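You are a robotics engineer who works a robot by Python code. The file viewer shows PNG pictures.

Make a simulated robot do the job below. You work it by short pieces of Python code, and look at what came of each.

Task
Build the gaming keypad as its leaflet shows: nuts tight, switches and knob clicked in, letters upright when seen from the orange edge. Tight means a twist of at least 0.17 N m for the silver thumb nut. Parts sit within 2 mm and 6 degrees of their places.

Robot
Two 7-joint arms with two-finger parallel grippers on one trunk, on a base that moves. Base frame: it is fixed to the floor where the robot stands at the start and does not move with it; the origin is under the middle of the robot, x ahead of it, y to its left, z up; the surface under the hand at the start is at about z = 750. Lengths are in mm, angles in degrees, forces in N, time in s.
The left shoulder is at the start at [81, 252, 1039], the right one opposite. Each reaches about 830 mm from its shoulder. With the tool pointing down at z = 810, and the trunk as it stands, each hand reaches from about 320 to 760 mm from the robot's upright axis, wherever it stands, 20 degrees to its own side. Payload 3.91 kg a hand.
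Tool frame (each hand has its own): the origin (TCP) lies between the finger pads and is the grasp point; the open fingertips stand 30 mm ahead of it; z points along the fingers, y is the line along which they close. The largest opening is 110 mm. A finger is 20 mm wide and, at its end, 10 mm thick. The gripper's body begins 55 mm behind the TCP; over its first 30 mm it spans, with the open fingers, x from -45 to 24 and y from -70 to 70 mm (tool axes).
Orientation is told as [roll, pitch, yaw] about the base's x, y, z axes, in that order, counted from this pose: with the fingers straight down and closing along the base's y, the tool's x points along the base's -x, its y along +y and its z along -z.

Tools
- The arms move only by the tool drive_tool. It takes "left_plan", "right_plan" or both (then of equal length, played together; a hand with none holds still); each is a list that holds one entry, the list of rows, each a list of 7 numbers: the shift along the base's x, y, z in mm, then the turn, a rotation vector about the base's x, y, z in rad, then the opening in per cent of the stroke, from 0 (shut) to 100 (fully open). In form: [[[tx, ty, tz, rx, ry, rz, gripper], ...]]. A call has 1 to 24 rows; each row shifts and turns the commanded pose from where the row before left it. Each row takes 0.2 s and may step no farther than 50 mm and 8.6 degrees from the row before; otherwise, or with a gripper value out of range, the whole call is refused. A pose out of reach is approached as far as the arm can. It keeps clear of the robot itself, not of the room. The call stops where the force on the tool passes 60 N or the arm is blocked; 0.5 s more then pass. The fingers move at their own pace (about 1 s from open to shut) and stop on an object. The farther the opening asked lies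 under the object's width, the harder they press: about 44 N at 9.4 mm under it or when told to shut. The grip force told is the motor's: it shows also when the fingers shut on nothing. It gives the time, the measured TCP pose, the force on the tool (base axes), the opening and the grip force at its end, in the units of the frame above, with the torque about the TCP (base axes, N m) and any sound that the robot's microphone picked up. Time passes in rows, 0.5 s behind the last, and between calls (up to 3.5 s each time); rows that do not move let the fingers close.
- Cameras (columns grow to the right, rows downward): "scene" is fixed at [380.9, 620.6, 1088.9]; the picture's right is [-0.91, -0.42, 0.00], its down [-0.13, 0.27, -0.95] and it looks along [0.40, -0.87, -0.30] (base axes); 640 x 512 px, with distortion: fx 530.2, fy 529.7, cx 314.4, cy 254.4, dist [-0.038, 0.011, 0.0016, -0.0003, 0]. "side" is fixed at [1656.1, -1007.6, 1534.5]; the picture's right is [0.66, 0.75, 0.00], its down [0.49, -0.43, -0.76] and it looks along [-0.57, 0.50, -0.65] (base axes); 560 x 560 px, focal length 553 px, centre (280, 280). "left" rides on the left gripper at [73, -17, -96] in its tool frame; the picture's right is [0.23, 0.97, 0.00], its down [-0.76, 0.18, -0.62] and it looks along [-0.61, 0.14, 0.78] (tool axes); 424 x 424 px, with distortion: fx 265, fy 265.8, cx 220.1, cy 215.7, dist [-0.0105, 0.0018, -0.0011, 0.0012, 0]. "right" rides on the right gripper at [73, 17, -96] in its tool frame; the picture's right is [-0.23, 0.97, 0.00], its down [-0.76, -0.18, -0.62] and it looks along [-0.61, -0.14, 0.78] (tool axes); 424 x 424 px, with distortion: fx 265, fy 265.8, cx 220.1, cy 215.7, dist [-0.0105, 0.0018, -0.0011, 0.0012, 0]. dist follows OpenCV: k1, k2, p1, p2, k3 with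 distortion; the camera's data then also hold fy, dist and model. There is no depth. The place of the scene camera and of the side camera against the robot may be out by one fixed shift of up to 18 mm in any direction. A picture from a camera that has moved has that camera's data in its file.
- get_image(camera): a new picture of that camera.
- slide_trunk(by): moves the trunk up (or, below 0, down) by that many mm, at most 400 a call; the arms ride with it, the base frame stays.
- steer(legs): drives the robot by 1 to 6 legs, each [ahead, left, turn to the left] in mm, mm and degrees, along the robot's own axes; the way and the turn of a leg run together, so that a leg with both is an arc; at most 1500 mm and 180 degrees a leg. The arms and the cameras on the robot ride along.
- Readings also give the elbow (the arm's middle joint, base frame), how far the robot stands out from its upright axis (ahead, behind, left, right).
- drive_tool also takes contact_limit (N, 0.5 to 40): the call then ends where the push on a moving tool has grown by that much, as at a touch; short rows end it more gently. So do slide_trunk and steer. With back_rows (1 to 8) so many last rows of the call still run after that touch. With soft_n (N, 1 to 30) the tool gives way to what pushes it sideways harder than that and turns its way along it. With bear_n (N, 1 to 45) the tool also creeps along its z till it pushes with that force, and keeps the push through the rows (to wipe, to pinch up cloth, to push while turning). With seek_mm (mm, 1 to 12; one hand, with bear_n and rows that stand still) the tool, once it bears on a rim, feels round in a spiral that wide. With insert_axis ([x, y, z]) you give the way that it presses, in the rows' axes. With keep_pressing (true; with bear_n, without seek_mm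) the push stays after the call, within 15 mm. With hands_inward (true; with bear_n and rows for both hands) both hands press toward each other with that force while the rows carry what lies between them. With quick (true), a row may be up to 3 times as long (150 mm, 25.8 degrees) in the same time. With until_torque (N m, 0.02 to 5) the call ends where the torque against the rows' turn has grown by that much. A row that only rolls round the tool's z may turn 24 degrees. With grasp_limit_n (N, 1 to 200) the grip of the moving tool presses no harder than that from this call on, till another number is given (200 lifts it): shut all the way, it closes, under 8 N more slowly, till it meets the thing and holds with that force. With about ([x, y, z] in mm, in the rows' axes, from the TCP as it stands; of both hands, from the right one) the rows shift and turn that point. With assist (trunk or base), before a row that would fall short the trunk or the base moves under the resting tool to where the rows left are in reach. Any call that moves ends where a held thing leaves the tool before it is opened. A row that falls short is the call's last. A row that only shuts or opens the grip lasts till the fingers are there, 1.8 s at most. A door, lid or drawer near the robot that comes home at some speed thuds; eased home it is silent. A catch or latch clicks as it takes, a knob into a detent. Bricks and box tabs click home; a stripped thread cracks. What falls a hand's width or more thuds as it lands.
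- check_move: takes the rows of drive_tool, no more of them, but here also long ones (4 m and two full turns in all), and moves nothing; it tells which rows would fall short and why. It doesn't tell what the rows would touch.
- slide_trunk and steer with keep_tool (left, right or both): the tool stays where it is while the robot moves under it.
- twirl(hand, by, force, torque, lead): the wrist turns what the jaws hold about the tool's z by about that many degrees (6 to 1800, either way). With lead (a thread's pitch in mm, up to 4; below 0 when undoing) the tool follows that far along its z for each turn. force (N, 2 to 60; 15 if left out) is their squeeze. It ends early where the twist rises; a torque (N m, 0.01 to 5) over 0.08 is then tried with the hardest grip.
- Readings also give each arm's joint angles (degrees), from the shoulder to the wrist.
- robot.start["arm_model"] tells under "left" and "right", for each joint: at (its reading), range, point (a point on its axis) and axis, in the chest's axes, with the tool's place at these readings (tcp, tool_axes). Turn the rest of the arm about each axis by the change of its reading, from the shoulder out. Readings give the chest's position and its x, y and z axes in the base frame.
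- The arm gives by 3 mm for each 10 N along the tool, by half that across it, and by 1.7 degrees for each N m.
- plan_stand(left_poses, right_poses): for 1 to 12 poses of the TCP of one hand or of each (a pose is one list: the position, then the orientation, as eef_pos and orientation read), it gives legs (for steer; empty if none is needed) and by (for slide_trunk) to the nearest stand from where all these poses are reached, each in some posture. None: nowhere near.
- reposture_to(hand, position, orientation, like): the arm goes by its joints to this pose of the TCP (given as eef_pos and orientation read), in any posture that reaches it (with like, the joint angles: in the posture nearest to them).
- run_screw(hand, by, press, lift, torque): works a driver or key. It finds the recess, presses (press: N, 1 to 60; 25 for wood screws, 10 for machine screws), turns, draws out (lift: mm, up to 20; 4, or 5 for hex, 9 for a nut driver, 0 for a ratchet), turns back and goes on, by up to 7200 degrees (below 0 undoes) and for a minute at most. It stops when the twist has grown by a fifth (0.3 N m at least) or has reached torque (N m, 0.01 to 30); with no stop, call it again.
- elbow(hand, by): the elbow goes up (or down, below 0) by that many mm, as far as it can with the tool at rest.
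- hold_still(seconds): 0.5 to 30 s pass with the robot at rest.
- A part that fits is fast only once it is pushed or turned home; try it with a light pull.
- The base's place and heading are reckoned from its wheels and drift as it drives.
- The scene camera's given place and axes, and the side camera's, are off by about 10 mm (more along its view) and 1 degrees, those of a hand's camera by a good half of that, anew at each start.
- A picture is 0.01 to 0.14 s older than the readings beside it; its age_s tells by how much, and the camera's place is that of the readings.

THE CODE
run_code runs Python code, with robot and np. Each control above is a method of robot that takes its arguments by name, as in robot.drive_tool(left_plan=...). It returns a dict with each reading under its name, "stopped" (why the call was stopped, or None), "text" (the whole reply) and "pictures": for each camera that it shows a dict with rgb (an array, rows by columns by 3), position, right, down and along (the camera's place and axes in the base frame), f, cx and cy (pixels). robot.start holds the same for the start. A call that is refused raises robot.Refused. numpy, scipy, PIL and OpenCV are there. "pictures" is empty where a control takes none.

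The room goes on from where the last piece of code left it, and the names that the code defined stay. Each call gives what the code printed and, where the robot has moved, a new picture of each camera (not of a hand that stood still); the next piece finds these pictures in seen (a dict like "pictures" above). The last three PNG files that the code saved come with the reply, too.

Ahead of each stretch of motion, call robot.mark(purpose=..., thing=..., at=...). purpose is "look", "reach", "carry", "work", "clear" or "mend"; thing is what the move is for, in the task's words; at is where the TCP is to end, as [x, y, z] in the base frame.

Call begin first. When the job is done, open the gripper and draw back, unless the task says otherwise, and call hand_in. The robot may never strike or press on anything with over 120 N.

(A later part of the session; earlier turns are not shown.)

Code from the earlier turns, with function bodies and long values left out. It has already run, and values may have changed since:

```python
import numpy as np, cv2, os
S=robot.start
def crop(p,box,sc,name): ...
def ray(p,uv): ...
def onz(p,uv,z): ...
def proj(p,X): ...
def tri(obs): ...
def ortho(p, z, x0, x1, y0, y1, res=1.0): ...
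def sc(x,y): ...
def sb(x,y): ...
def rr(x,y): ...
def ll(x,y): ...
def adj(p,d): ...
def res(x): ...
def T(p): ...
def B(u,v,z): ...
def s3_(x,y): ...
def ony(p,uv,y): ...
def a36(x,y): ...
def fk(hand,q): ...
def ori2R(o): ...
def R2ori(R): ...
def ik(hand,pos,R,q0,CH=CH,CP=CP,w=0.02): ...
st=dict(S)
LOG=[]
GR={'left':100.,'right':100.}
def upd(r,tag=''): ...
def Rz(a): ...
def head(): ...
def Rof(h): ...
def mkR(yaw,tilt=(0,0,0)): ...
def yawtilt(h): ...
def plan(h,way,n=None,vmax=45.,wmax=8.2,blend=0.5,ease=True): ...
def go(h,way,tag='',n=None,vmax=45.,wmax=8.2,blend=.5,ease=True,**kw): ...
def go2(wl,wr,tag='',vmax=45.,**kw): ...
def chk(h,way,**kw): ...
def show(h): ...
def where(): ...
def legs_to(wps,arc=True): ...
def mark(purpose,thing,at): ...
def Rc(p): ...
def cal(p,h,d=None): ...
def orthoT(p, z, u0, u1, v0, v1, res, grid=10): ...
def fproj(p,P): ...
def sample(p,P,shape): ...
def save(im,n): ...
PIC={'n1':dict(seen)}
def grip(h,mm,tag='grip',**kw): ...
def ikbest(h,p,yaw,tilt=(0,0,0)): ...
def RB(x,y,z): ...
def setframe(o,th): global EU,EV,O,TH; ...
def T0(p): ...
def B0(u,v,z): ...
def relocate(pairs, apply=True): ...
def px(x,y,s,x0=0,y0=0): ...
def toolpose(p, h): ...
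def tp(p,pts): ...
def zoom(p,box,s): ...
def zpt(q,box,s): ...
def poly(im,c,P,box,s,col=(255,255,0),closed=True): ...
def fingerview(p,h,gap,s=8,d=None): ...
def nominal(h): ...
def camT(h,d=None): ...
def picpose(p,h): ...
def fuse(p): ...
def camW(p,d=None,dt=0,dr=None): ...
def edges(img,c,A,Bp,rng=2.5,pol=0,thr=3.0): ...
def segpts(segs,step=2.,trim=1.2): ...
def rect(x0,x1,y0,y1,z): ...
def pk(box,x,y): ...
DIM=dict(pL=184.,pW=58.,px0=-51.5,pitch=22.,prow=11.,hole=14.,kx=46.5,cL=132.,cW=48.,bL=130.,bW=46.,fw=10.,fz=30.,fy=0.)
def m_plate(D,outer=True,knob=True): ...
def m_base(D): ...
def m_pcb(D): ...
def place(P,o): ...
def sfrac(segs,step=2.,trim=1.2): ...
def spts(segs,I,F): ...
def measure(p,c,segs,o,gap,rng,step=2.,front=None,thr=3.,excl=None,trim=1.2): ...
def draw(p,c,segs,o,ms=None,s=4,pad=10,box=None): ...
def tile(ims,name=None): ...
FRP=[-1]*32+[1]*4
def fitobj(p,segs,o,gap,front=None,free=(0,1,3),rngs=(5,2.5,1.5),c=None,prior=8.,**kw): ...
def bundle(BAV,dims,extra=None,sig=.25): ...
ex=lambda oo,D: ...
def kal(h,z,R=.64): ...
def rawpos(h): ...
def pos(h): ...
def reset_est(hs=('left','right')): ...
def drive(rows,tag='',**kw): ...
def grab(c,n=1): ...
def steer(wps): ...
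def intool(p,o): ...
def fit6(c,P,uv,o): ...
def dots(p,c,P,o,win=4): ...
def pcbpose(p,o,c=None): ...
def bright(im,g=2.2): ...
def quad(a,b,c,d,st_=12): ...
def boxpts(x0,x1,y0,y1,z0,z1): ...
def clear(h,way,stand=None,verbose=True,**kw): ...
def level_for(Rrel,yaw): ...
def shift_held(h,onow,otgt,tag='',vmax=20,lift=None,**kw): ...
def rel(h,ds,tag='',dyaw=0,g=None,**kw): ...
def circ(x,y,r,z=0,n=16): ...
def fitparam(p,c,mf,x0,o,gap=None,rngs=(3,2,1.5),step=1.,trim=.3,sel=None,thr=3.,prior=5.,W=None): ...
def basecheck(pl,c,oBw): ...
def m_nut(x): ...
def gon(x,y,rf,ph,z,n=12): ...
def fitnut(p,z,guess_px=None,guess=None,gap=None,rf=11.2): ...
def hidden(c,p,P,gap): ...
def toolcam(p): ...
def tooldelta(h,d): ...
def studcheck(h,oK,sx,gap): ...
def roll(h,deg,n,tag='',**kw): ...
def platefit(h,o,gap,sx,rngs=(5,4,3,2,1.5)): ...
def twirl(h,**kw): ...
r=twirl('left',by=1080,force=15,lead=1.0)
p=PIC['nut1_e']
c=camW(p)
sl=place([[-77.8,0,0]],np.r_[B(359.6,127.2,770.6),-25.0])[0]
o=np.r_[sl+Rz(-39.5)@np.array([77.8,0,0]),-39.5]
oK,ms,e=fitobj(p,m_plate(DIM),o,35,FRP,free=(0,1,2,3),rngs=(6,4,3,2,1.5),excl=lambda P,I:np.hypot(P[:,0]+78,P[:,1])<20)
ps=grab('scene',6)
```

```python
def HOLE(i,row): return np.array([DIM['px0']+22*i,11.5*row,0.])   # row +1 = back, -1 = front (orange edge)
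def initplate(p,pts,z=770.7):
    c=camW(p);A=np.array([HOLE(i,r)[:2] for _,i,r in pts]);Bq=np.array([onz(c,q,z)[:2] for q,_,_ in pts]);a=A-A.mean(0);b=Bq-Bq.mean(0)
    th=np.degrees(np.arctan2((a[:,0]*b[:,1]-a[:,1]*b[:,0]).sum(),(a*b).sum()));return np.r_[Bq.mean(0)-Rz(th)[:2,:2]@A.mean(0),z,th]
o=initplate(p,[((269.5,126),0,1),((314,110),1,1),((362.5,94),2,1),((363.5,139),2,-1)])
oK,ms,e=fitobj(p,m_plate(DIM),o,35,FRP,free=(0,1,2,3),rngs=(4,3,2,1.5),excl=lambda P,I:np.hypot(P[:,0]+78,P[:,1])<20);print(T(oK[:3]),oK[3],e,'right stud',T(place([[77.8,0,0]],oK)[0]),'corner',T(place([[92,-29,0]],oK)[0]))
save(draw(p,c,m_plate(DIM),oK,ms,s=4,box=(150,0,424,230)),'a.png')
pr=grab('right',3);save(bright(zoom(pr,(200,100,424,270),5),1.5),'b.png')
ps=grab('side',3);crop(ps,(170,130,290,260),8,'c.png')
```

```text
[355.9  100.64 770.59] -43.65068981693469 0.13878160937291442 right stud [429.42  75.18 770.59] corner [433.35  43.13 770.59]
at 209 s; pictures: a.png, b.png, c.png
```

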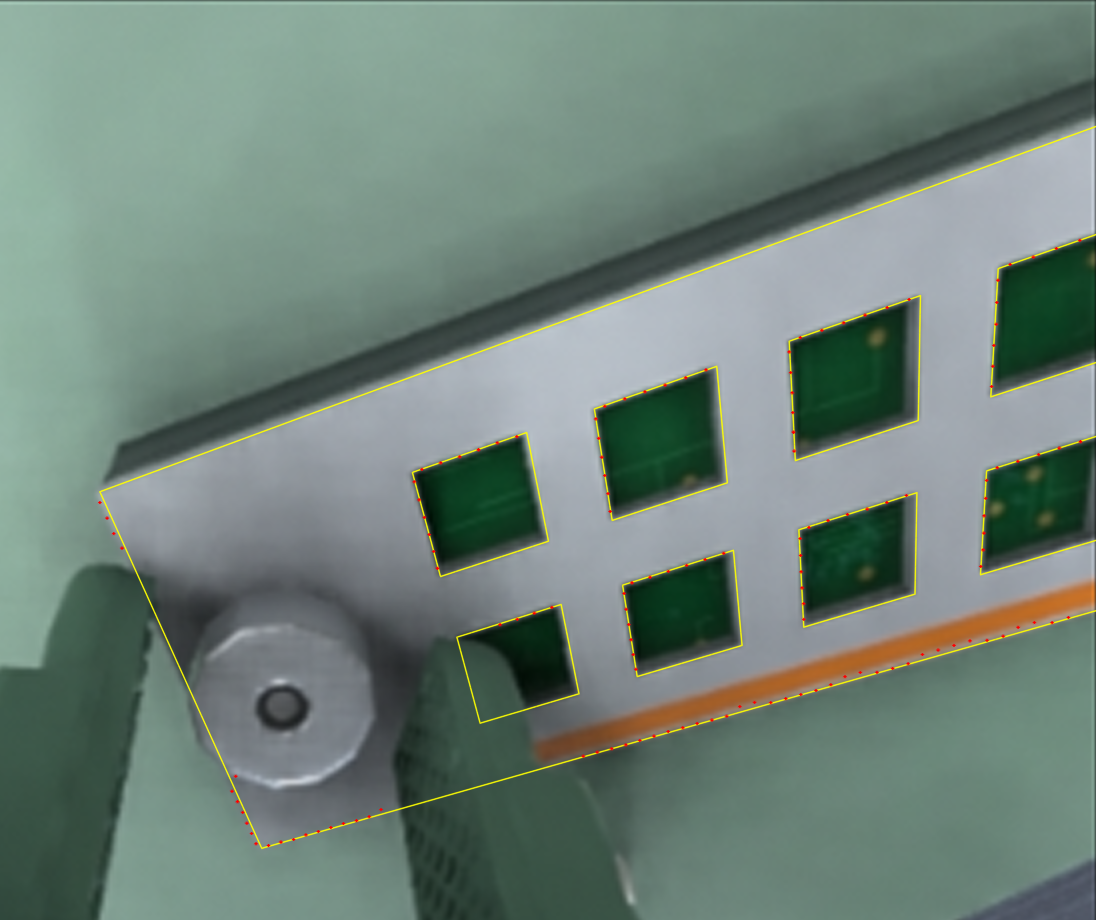

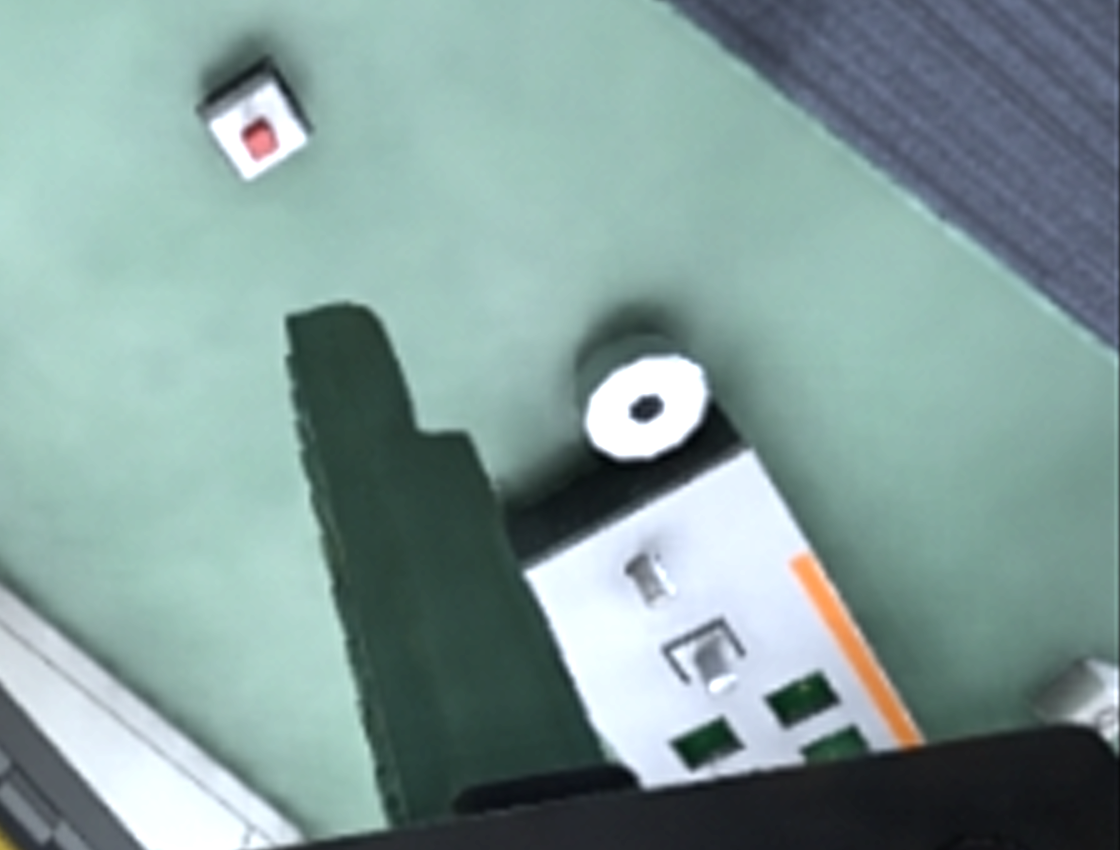

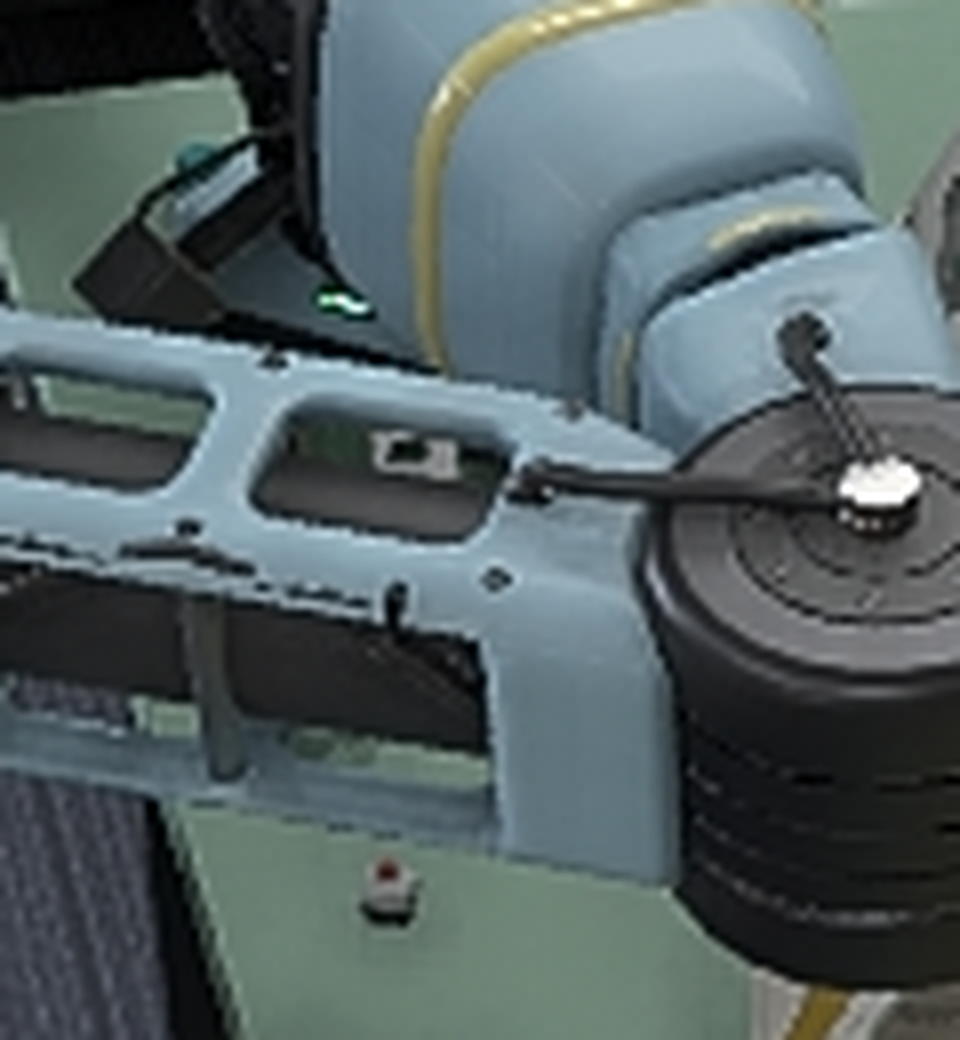

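```python
SW=dict(b=6.7,hb=5.,f=7.8,hf=6.,t=6.6,ht=11.5,s=2.3,hs=15.5)
def redstem(p,near,z=764.,win=25):
    c=camW(p);q=fproj(c,np.r_[near[:2],z])[0].round().astype(int);im=p['rgb'].astype(float);x0=max(q[0]-win,0);y0=max(q[1]-win,0)
    w=im[y0:q[1]+win,x0:q[0]+win];w=w[...,0]-w[...,1];w=np.clip(w-.5*w.max(),0,None);yy,xx=np.mgrid[:w.shape[0],:w.shape[1]]
    return np.array([x0+(w*xx).sum()/w.sum(),y0+(w*yy).sum()/w.sum()])
def sqtop(p,xy,z,half,gap=None,c=None,yaws=range(0,90,10)):
    c=camW(p) if c is None else c;best=None
    for y in yaws:
        try:
            segs=rect(-half,half,-half,half,0);o,ms,e=fitobj(p,segs,[xy[0],xy[1],z,y],gap,None,free=(0,1,3),rngs=(2.5,1.5,1.2),c=c,step=.8,trim=1.,prior=30)
            I,F=sfrac(segs,.8,1.);A=place(spts(segs,I,F),o);g=edges(p['rgb'].astype(np.float32),c,A,place(spts(segs,I,F+.01),o),.3,0,0)[3]
            sc_=np.sqrt(np.clip(g,0,None)).mean()
            if best is None or sc_>best[3]:best=(o,ms,e,sc_)
        except Exception as ex: pass
    return best
for k in('l_plate','l_wait'):
    p=PIC[k];q=redstem(p,B(212,295,0));g=onz(camW(p),q,763.);o,ms,e,s_=sqtop(p,g,760.5,6.6);print(k,T(g),T(o[:3]),o[3]%90,e)
    if k=='l_plate':S2=o.copy();im=draw(p,camW(p),rect(-6.6,6.6,-6.6,6.6,0),o,ms,s=20)
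x,ms,e=fitnut(pr,761,px(646,408,5,200,100),rf=11.6);N2=np.array([x[0],x[1],761]);print('nut2',T(N2),x[2:],e)
q=redstem(pr,B(553,45,0));g=onz(camW(pr),q,763.);S3,ms,e,s_=sqtop(pr,g,760.5,6.6);print('s3',T(S3[:3]),S3[3]%90,e)
tile([im,draw(pr,camW(pr),rect(-6.6,6.6,-6.6,6.6,0),S3,ms,s=16)],'a.png')
wr=[dict(p=B(520,50,865),yaw=40,r=40),dict(p=N2+[0,0,62],yaw=oK[3],tilt=(0,0,0),g=36)]
clear('right',wr);print(chk('right',wr))
for yw in(S2[3]%90,S2[3]%90+90,S2[3]%90+180):
    wl=[dict(d=[0,0,50],r=30),dict(p=S2[:3]+[0,0,62],yaw=yw,tilt=(0,0,0),g=26),dict(d=[0,0,-36])]
    print(yw);clear('left',wl);print(chk('left',wl))
```

```text
l_plate [212.52 295.55 763.  ] [212.33 294.05 760.5 ] 4.686918399413159 0.12666056050235783
l_wait [213.2  296.99 763.  ] [213.46 295.55 760.5 ] 3.968106527684951 0.08235893873634816
nut2 [450.94  52.8  761.  ] [11.57  9.91] 0.06954518751795646
s3 [549.7   48.46 760.5 ] 41.70577021109824 0.12859614247679596
right clearance {'upper': (36, 20), 'elbow': (27, 20), 'fore': (50, 20), 'wrist': (160, 0), 'body': (111, 0), 'fing': (108, 0)} of 21 ik err 0.0 q [114.0, 14.0, -87.0, 127.0, -97.0, 96.0, 42.0] elbow [744. 144. 984.]
every row is in reach
4.686918399413159
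left clearance {'upper': (332, 0), 'elbow': (323, 0), 'fore': (122, 25), 'wrist': (71, 25), 'body': (43, 15), 'fing': (58, 15)} of 26 ik err 42.3 q [141.0, 37.0, -126.0, 103.0, -90.0, 62.0, -170.0] elbow [  12.   91. 1108.]
left hand would fall short: row 12, 13 (row 12: joint 7 at its end (1 is at the shoulder); short by 10.0 mm and 9.0 degrees; another posture of the arm reaches the last pose; with assist the robot looks for a place from which the rows are in reach)
94.68691839941316
left clearance {'upper': (332, 0), 'elbow': (323, 0), 'fore': (118, 14), 'wrist': (71, 14), 'body': (38, 11), 'fing': (61, 8)} of 15 ik err 0.0 q [100.0, 40.0, -67.0, 94.0, -107.0, 98.0, -101.0] elbow [ -1.  74. 942.]
every row is in reach
184.68691839941317
left clearance {'upper': (331, 0), 'elbow': (322, 0), 'fore': (117, 7), 'wrist': (71, 7), 'body': (17, 6), 'fing': (68, 4)} of 8 ik err 0.0 q [97.0, 38.0, -62.0, 94.0, -111.0, 101.0, -13.0] elbow [  5.  71. 926.]
every row is in reach
at 209 s; pictures: scene, side, a.png
```

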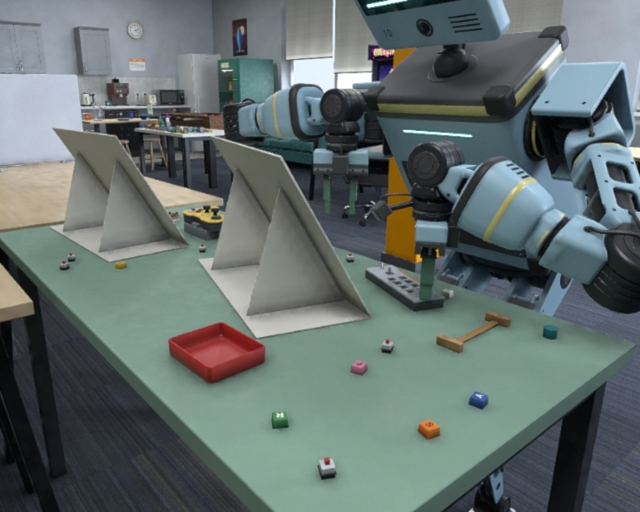

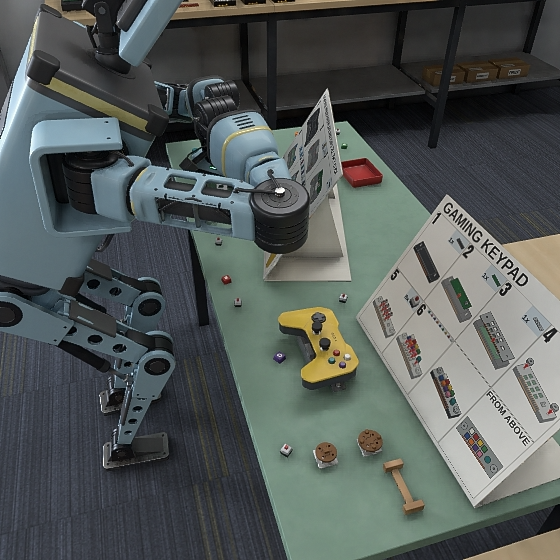

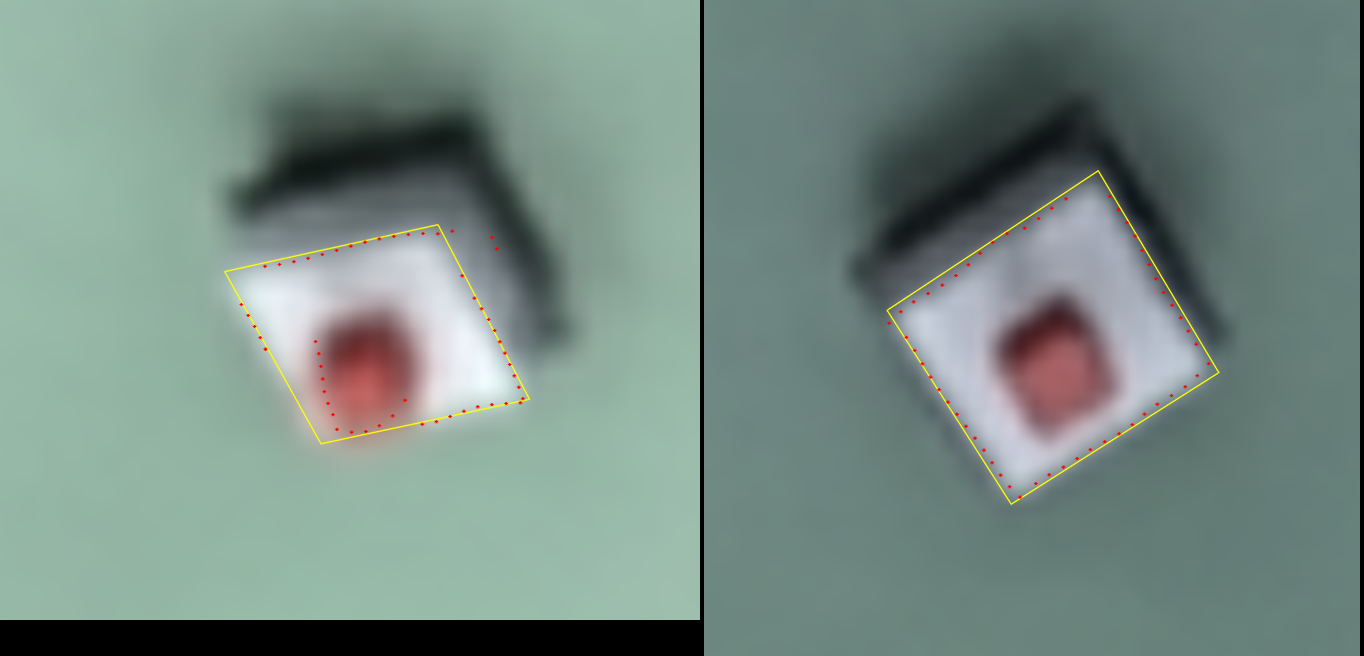

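```python
wr=[dict(p=N2+[0,0,62],yaw=oK[3]+180,tilt=(0,0,0),g=36)]
wl=[dict(d=[0,0,50],r=30),dict(p=S2[:3]+[0,0,66],yaw=94.5,tilt=(0,0,0),g=26)]
clear('right',wr+[dict(d=[0,0,-42])]);t=chk('right',wr+[dict(d=[0,0,-42])]);print(t)
if t.startswith('every'):
    mark('reach','silver thumb nut',N2+[0,0,21])
    nl=len(plan('left',wl));rl=plan('left',wl);rr_=plan('right',wr,n=nl-4);rr_=[[0,0,0,0,0,0,GR['right']]]*4+rr_
    r=drive({'left':rl,'right':rr_},'to nut2');show('left');show('right')
    p=grab('right',3);PIC['nut2_pre']=p;c=camW(p)
    o,ms,e=fitobj(p,m_plate(DIM),oK,36,FRP,free=(0,1,2,3),rngs=(5,4,3,2,1.5));print(T(o[:3]),o[3],e)
    x,ms2,e=fitnut(p,o[2]-10,guess=N2,gap=36,rf=11.6);print('nut2',T([x[0],x[1],o[2]-10]),x[2:],e)
    tile([draw(p,c,m_plate(DIM),o,ms,s=5,box=(150,100,310,280)),draw(p,c,gon(*x,o[2]-10),[0,0,0,0],ms2,s=12)],'a.png')
```

```text
right clearance {'upper': (31, 5), 'elbow': (22, 5), 'fore': (42, 5), 'wrist': (142, 5), 'body': (96, 5), 'fing': (103, 5)} of 6 ik err 0.0 q [111.0, 14.0, -93.0, 126.0, -103.0, 92.0, -139.0] elbow [747. 140. 966.]
every row is in reach
left uvz [211.74 293.85 825.73] yaw 94.6 tilt [-0.29 -0.12] F [-0.9, -0.7, -0.5] Tq [-0.03, -0.01, -0.01] gap 26.6 grip 0.1 q [109.3, 41.5, -74.0, 94.8, -99.8, 97.2, -99.7] elbow [ -9.26  80.46 981.8 ]
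right uvz [451.6   52.84 823.33] yaw 136.6 tilt [ 0.07 -0.07] F [-0.1, 1.2, 0.3] Tq [0.01, 0.0, -0.01] gap 37.0 grip 0.1 q [113.8, 13.7, -87.6, 127.1, -97.6, 95.7, -138.2] elbow [745.69 144.97 987.4 ]
[356.46 102.72 771.52] -43.45247156314583 0.050792327341908805
nut2 [450.99  51.88 761.52] [11.4   9.75] 0.1563260964293527
at 213 s; pictures: scene, right, left, side, a.png
```

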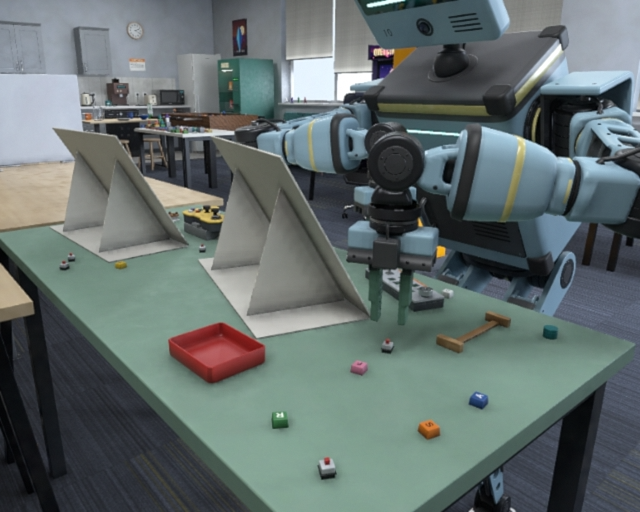

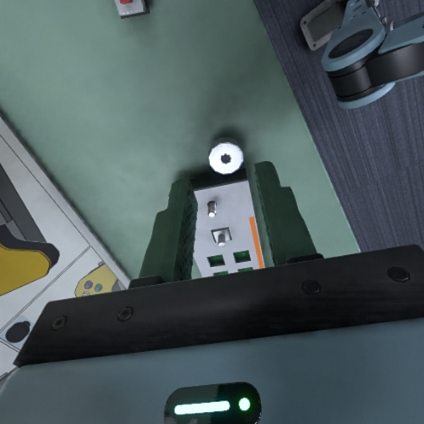

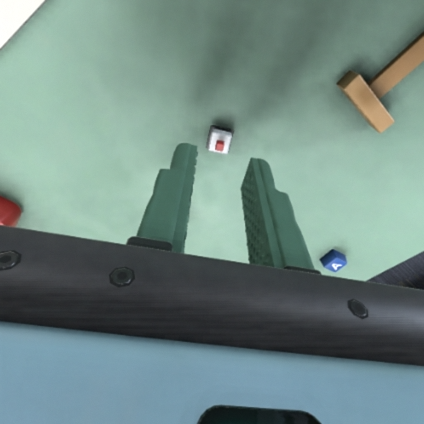

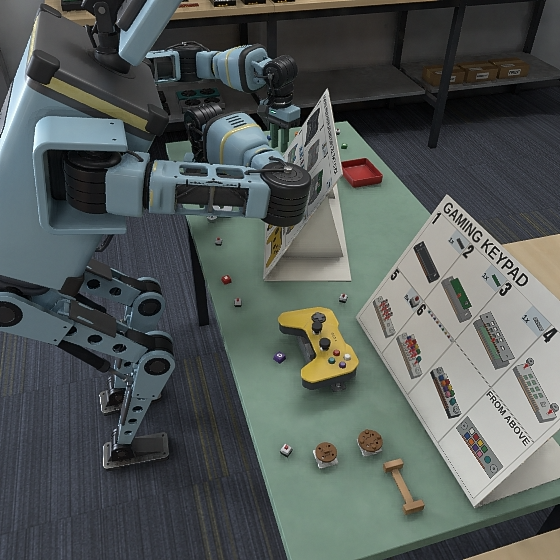

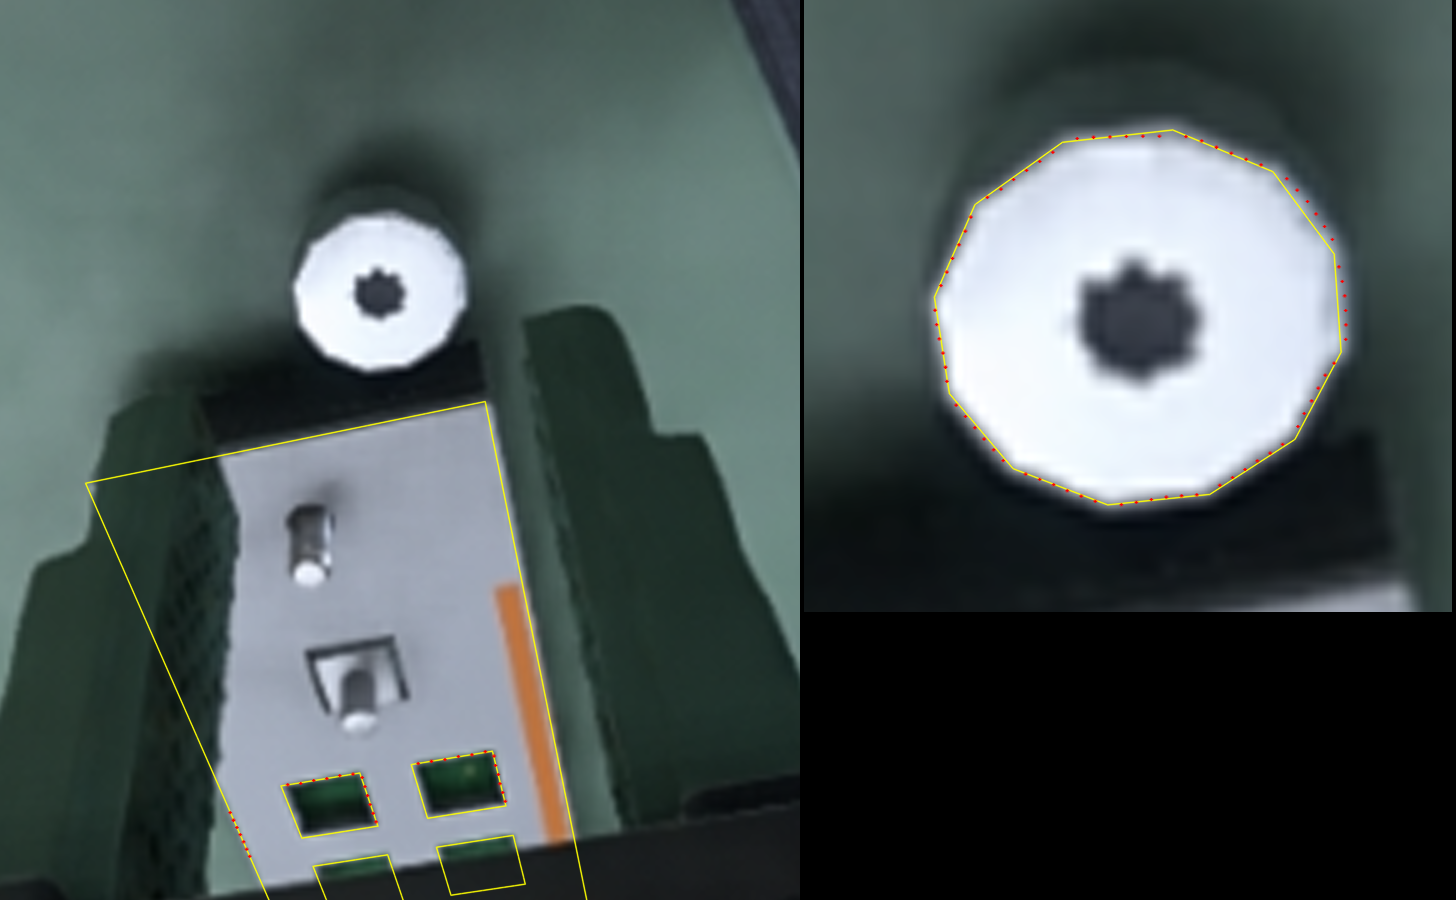

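```python
oK=o.copy();tg=np.array([x[0],x[1],oK[2]+10.2]);mark('reach','silver thumb nut',tg)
r=go('right',[dict(p=tg+[0,0,22],yaw=oK[3]+180,tilt=(0,0,0),g=33,r=8),dict(p=tg)],'nut2 down',vmax=13);show('right')
p=grab('right',3);PIC['nut2_at']=p;c=camW(p);ct=toolcam(p)
def nuthole(p,z=20.):
    ct=toolcam(p);im=cv2.GaussianBlur(p['rgb'].astype(np.float32).mean(2),(0,0),2.5);q=fproj(ct,[0,0,z])[0].round().astype(int)
    w=im[q[1]-8:q[1]+9,q[0]-8:q[0]+9];k=np.unravel_index(w.argmin(),w.shape);g=onz(ct,(q[0]-8+k[1],q[1]-8+k[0]),z)
    hx,ms,e=fitparam(p,ct,lambda x:circ(x[0],x[1],x[2],z),[g[0],g[1],3.3],[0,0,0,0],step=.5,trim=.2);return hx,e
print('nut in tool',nuthole(p),'nut 1 was',nuthole(PIC['nut1_over']),'on stud',nuthole(PIC['nut1_d']),nuthole(PIC['nut1_e']))
save(bright(zoom(p,(180,140,280,260),8),1.4),'a.png')
```

```text
right uvz [450.91  52.07 781.36] yaw 136.5 tilt [0.14 0.  ] F [0.1, 0.5, 0.0] Tq [0.0, -0.01, 0.0] gap 32.8 grip 0.1 q [110.0, 14.0, -92.6, 125.9, -104.1, 93.0, -139.1] elbow [748.75 139.23 962.2 ]
nut in tool (array([-1.  ,  0.23,  3.55]), np.float64(0.08233939810632279)) nut 1 was (array([0.77, 0.6 , 3.36]), np.float64(0.07499818530038375)) on stud (array([-0.44,  0.52,  3.29]), np.float64(0.07257126725261284)) (array([0.4 , 0.43, 3.35]), np.float64(0.04642991620747186))
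at 214 s; pictures: scene, right, side, a.png
```

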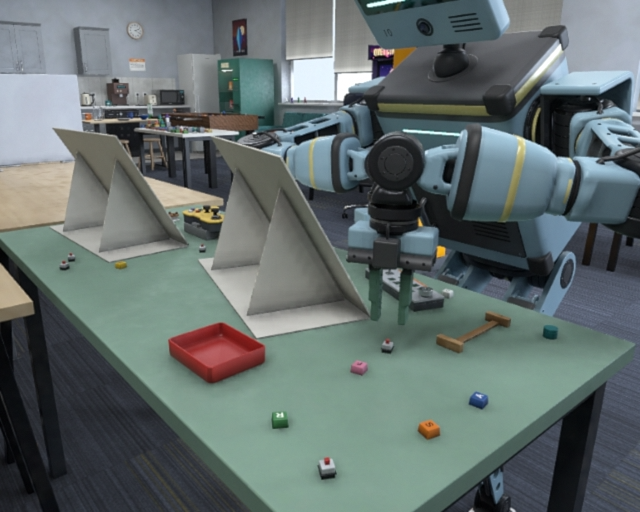

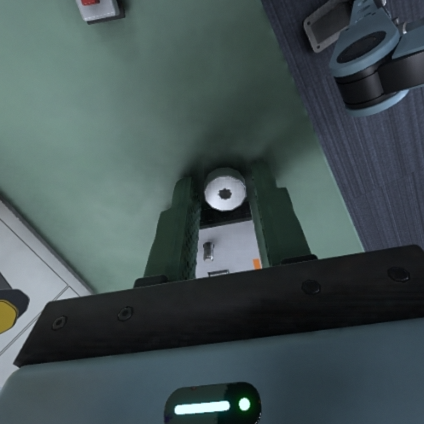

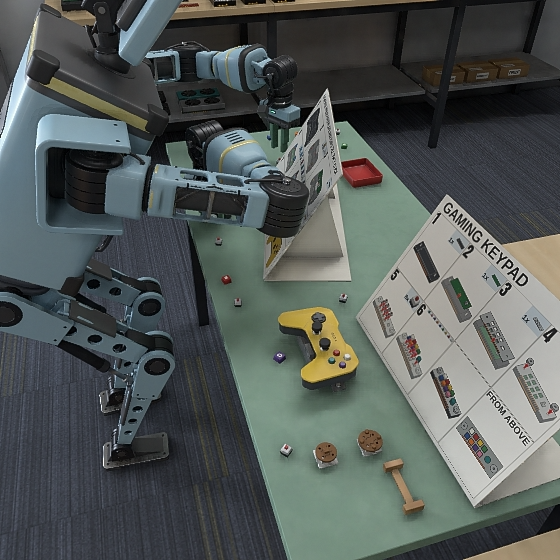

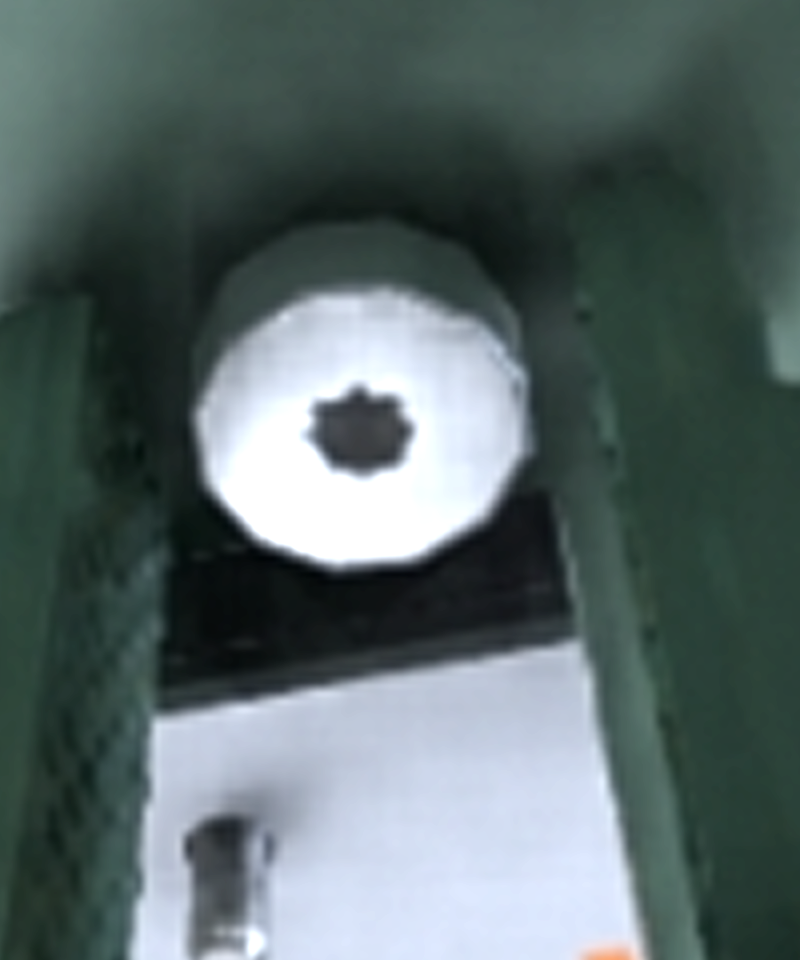

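```python
r=grip('right',0,'nut2 grip');show('right')
sR=place([[77.8,0,11.3]],oK)[0];mark('carry','silver thumb nut',sR+[0,0,32])
r=go('right',[dict(d=[0,0,52],r=14),dict(p=sR+[0,0,32+24]+Rof('right')@np.array([1.,0,0]))],'nut2 carry',vmax=22);show('right')
p=grab('right',3);PIC['nut2_over']=p;c=camW(p)
print('nut in tool',nuthole(p))
FRall=[0]*36
o,ms,e=fitobj(p,m_plate(DIM),oK,21.4,FRall,free=(0,1,3),rngs=(4,3,2,1.5),excl=lambda P,I:np.hypot(P[:,0]-68,P[:,1])<14);print(T(o[:3]),o[3],e,np.bincount(ms[0]))
im=draw(p,c,m_plate(DIM),o,ms,s=6,box=(150,120,310,280))
b=(205,135,245,185);im2=bright(zoom(p,b,18),1.2)
for r_,z,col in((3.4,0,(255,255,0)),(3,5,(255,0,0))):
    for a_,b_ in circ(77.8,0,r_,z): poly(im2,c,place([a_,b_],o),b,18,col,False)
tile([im,im2],'a.png');print('stud in tool',intool(p,place([[77.8,0,11.3]],o)[0]))
```

```text
right uvz [451.05  52.16 780.91] yaw 136.5 tilt [0.14 0.  ] F [0.2, 0.9, 0.2] Tq [0.0, 0.0, -0.02] gap 22.5 grip 44.4 q [110.0, 14.0, -92.5, 125.9, -104.1, 93.0, -139.2] elbow [748.75 139.23 962.2 ]
right uvz [430.64  77.15 838.99] yaw 136.6 tilt [0. 0.] F [0.7, 0.3, 0.3] Tq [0.05, 0.0, 0.01] gap 22.5 grip 43.7 q [115.5, 11.0, -85.5, 120.5, -95.4, 96.6, -142.1] elbow [727.98 147.88 993.1 ]
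nut in tool (array([-1.02, -0.11,  3.51]), np.float64(0.10921560647543582))
[356.19 102.51 771.52] -43.85301863661468 0.15707692566845255 [ 0  0  0  0  0  0  0  0  0  0  0  0  5  6  6  6  0  0  0  0  6  6  6  6  0  0  0  0  6  6  6  6 22 28 30]
stud in tool [-1.02  0.76 55.88]
at 216 s; pictures: scene, right, side, a.png
```

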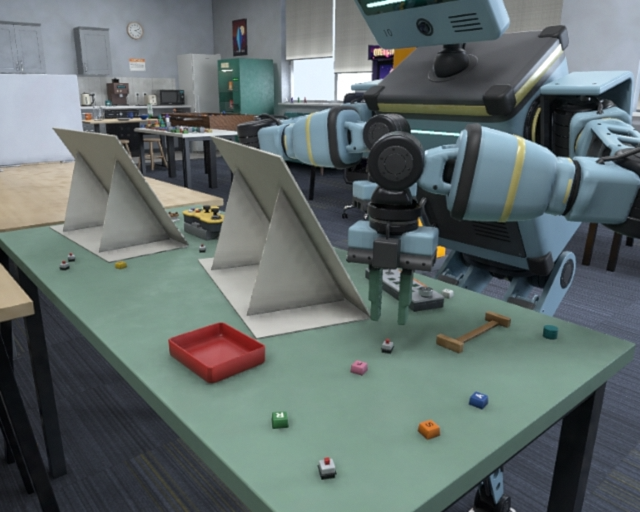

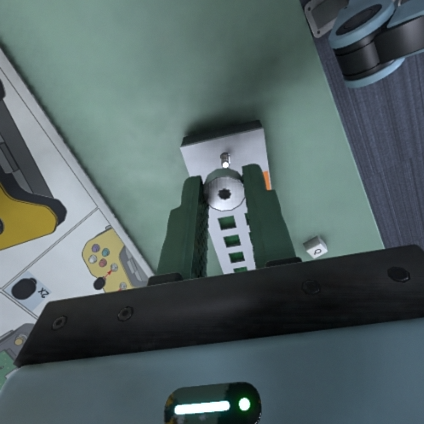

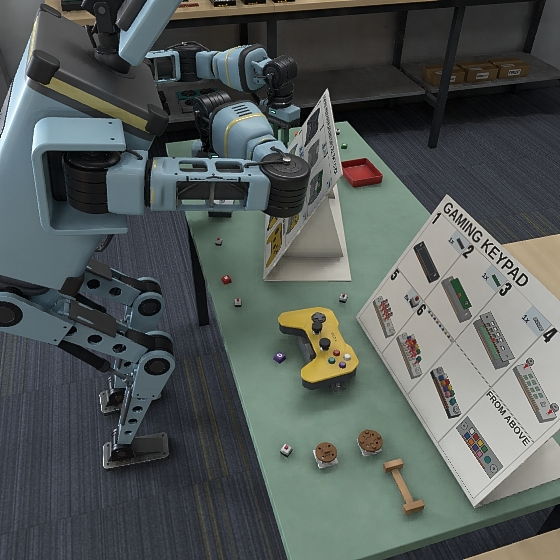

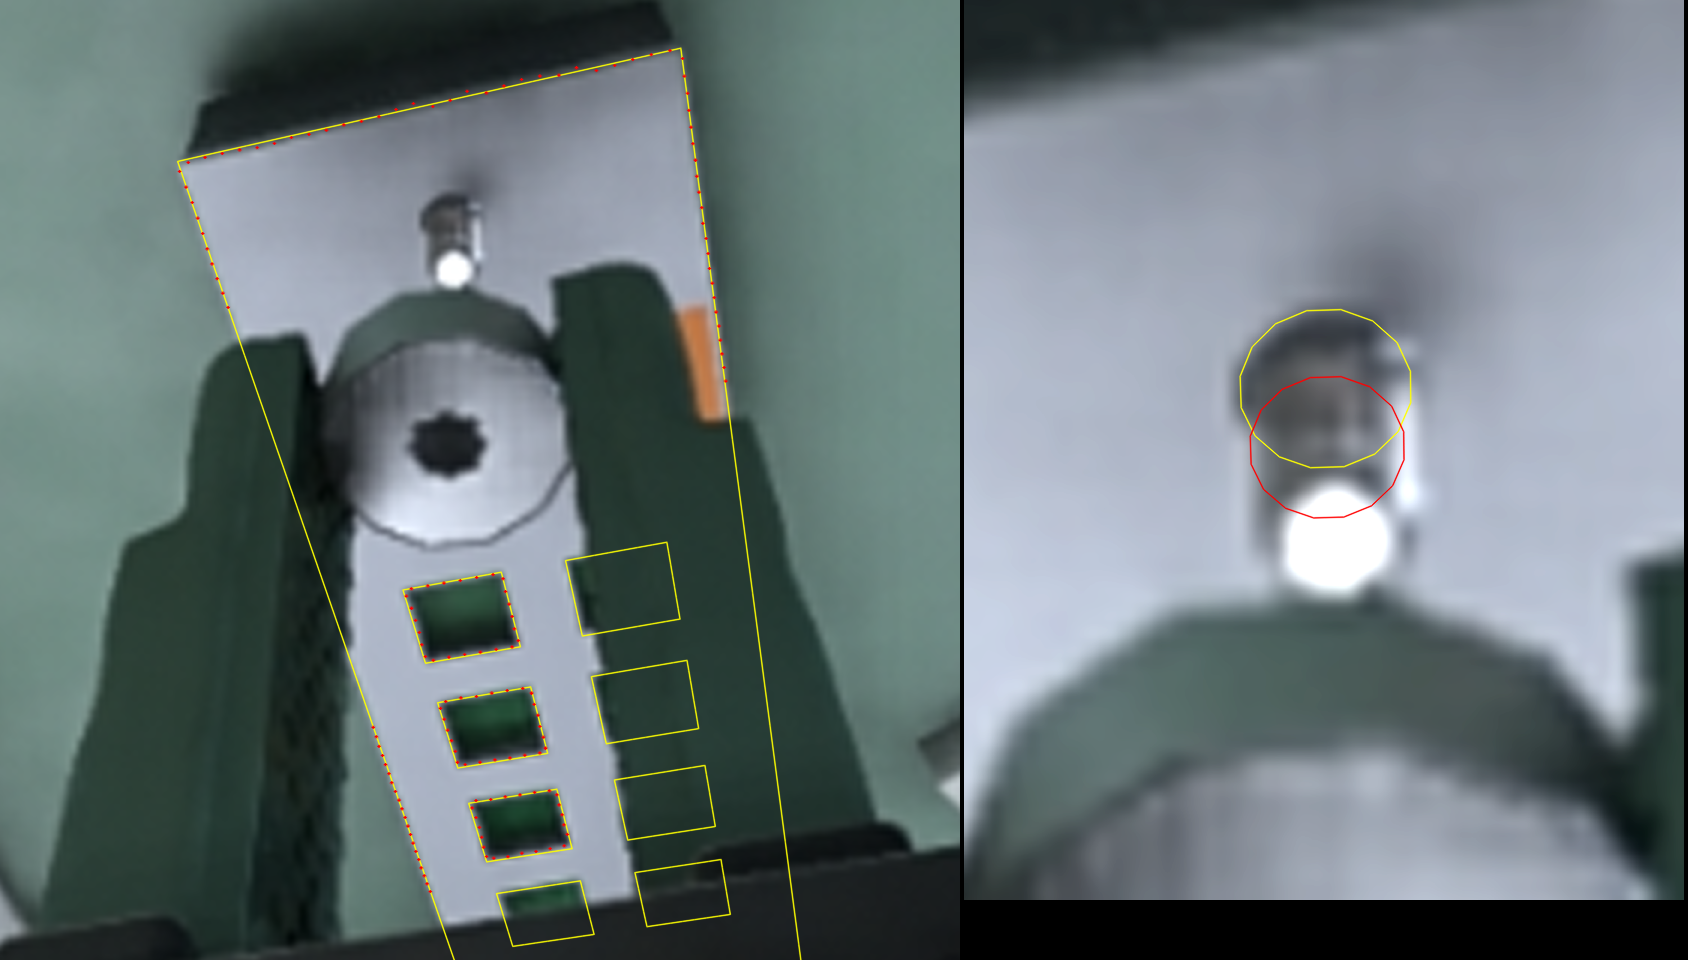

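```python
oK=o.copy();NUT=np.array([-1.0,-.1,31.7]);STUD=[77.55,-.25,11.3]
s_=intool(p,place([STUD],oK)[0]);d=fuse(p)[1]@(s_-NUT)+[0,0,4.5];print(s_,d)
r=go('right',[dict(d=d)],'nut2 lower',vmax=12);show('right')
def pf(h,oK,gap,ex,free=(0,1,3),fr=FRall,n=3):
    p=grab(h,n);o,ms,e=fitobj(p,m_plate(DIM),oK,gap,fr,free=free,rngs=(4,3,2,1.5),excl=ex);return p,o,ms,e
p,o,ms,e=pf('right',oK,22.5,lambda P,I:np.hypot(P[:,0]-66,P[:,1])<20,free=(0,1,2,3));s_=intool(p,place([STUD],o)[0]);print(T(o[:3]),o[3],e,'stud in tool',s_)
o2,ms2,e=fitobj(p,m_plate(DIM),oK,22.5,FRall,free=(0,1,3),rngs=(4,3,2,1.5),excl=lambda P,I:np.hypot(P[:,0]-66,P[:,1])<20);print('fixed z',intool(p,place([STUD],o2)[0]))
save(draw(p,camW(p),m_plate(DIM),o,ms,s=6,box=(150,120,310,280)),'a.png')
```

```text
[-1.27  1.01 55.88] [ -0.96  -0.62 -19.68]
right uvz [430.13  75.84 818.5 ] yaw 136.5 tilt [0.07 0.07] F [0.2, -1.3, 0.5] Tq [0.03, 0.0, 0.01] gap 22.5 grip 43.6 q [113.6, 11.0, -87.8, 120.5, -98.3, 95.2, -142.1] elbow [729.69 146.79 980.9 ]
[357.62 102.55 773.03] -43.66994841471318 0.1583762475392856 stud in tool [ 0.1  -1.44 34.17]
fixed z [-0.57 -1.45 35.68]
at 217 s; pictures: scene, right, side, a.png
```

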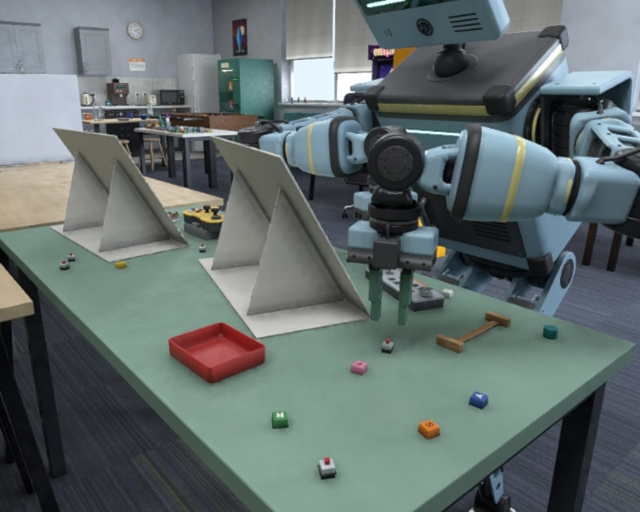

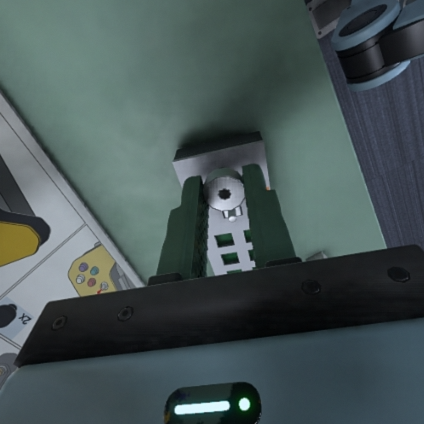

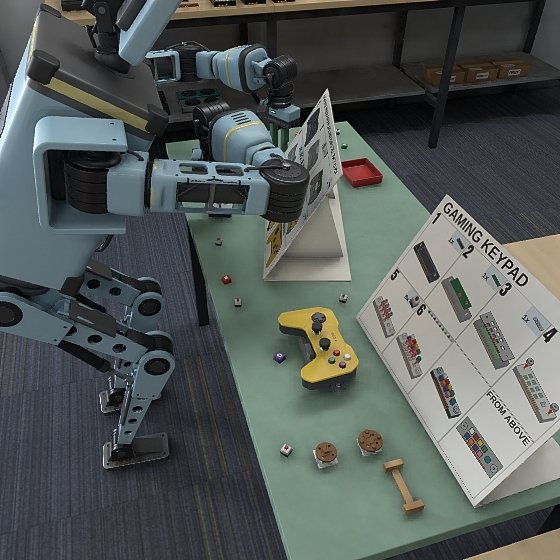

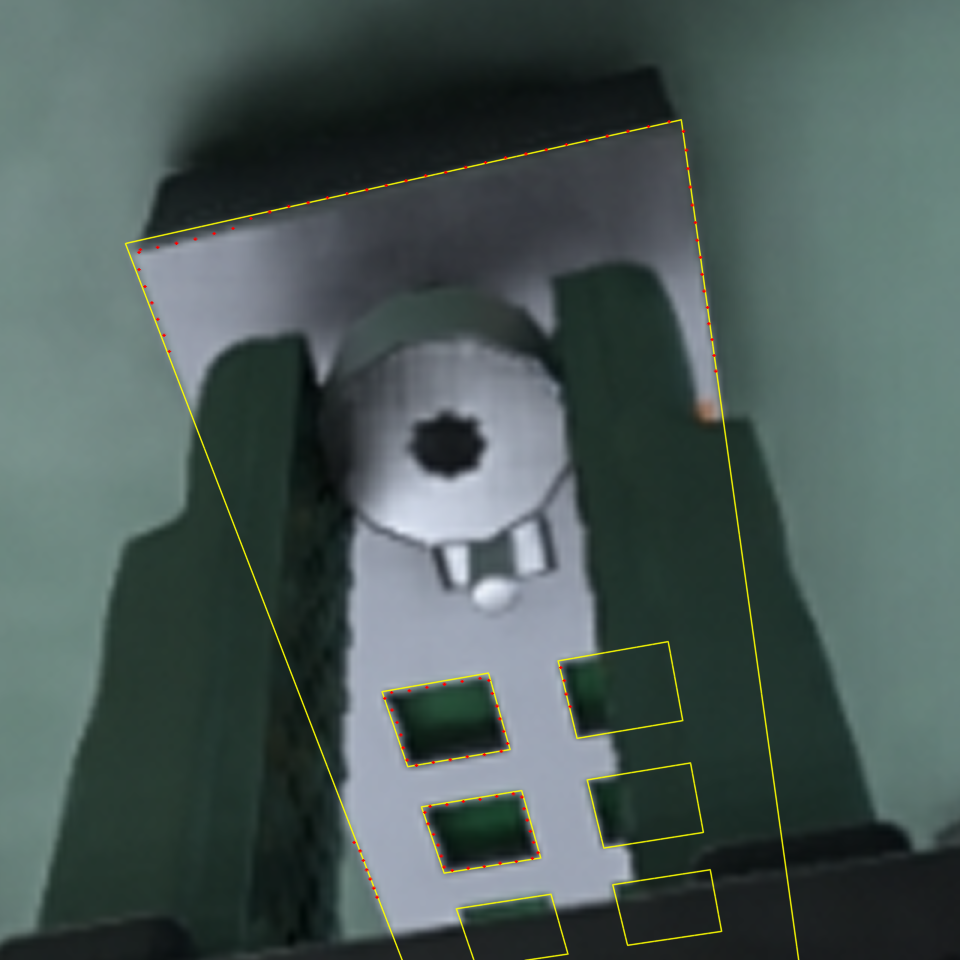

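```python
def fkw(r,h):
    C=np.array(r['chest axes']).T;p_,R_,_=fk(h,r[h+'_joint angles']);return C@p_,C@R_
for h,tags in(('left',('nut1 carry','nut1 lower','nut1 touch','nut1 press')),('right',('nut2 carry','nut2 lower')),('right',('pcb lower','pcb in','pcb seat'))):
    prev=None
    for t,r_ in LOG:
        if t in tags:
            a,R_=fkw(r_,h);ch=np.array(r_['chest position']);e=np.array(r_[h+'_eef_pos'])
            if prev is not None: print(t,'fk d',a-prev[0],'chest d',ch-prev[1],'reading d',e-prev[2],'dq',np.array(r_[h+'_joint angles'])-prev[3],'fk-read',a+ch-e)
            prev=(a,ch,e,np.array(r_[h+'_joint angles']))
print('camera says', -fuse(p)[1]@(np.array([-.3,-1.45,35.])-np.array([-1.27,1.01,55.88])))
for t,r_ in LOG[-12:]: print(t,r_['chest position'],r_['chest axes'][0],r_['robot x, y, heading'])
```

```text
nut1 lower fk d [ -0.96   2.14 -23.23] chest d [0.2 0.1 0. ] reading d [  0.    2.  -23.6] dq [-2.7  0.2 -1.7 -0.6 -3.7 -1.5 -0.7] fk-read [-0.93  0.73 -0.11]
nut1 touch fk d [ 2.15 -0.19 -1.57] chest d [ 0.  -0.1  0. ] reading d [ 1.9 -0.3 -2.6] dq [-0.2 -0.4 -0.1 -0.2 -0.4 -0.1  0. ] fk-read [-0.68  0.74  0.93]
nut1 press fk d [-0.69  0.47 -0.4 ] chest d [ 0.1 -0.3  0.1] reading d [-0.4 -0.2 -0.1] dq [-0.1  0.2  0.   0.1 -0.2 -0.1  0.1] fk-read [-0.87  1.1   0.73]
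nut2 lower fk d [ -1.88  -2.2  -20.83] chest d [0.  0.1 0. ] reading d [ -1.   -2.4 -22.8] dq [-1.9  0.  -2.3  0.  -2.9 -1.4  0. ] fk-read [-0.08 -0.54  1.26]
pcb in fk d [ 4.32 -0.98 -3.54] chest d [ 0.  -0.1  0. ] reading d [ 3.6 -1.9 -4.7] dq [-0.4  0.9 -0.2  0.6 -0.5 -0.4  0.3] fk-read [ 0.65  0.35 -0.24]
pcb seat fk d [ 0.9  -0.88 -3.32] chest d [0.  0.1 0. ] reading d [ 1.4 -0.2 -1.8] dq [-0.2  0.  -0.4  0.  -0.3  0.   0. ] fk-read [ 0.15 -0.23 -1.76]
camera says [ -2.41  -1.1  -20.88]
nut1 touch [579.5, -599.3, 1050.4] [0.3453, 0.7584, -0.5528] [556.4, -661.1, 65.6]
nut1 press [579.6, -599.6, 1050.5] [0.3452, 0.7586, -0.5526] [556.4, -661.1, 65.6]
nut1 start [579.4, -599.3, 1050.4] [0.3453, 0.7584, -0.5528] [556.4, -661.1, 65.6]
nut1 square [579.4, -599.6, 1050.5] [0.3453, 0.7586, -0.5525] [556.3, -661.1, 65.6]
twirl [579.5, -599.3, 1050.6] [0.3453, 0.7585, -0.5526] [556.4, -661.1, 65.6]
twirl [579.5, -599.3, 1050.6] [0.3453, 0.7585, -0.5526] [556.4, -661.1, 65.6]
twirl [579.5, -599.3, 1050.6] [0.3453, 0.7585, -0.5526] [556.4, -661.1, 65.6]
to nut2 [579.6, -600.3, 1051.6] [0.3455, 0.7588, -0.5522] [556.4, -661.1, 65.6]
nut2 down [579.7, -600.4, 1051.6] [0.3455, 0.7588, -0.5521] [556.4, -661.1, 65.6]
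nut2 grip [579.8, -600.4, 1051.6] [0.3454, 0.7588, -0.5521] [556.4, -661.1, 65.6]
nut2 carry [579.8, -600.5, 1051.6] [0.3454, 0.7589, -0.5521] [556.4, -661.1, 65.6]
nut2 lower [579.8, -600.4, 1051.6] [0.3454, 0.7588, -0.5521] [556.4, -661.1, 65.6]
at 217 s; pictures: none, as the robot has not moved
```

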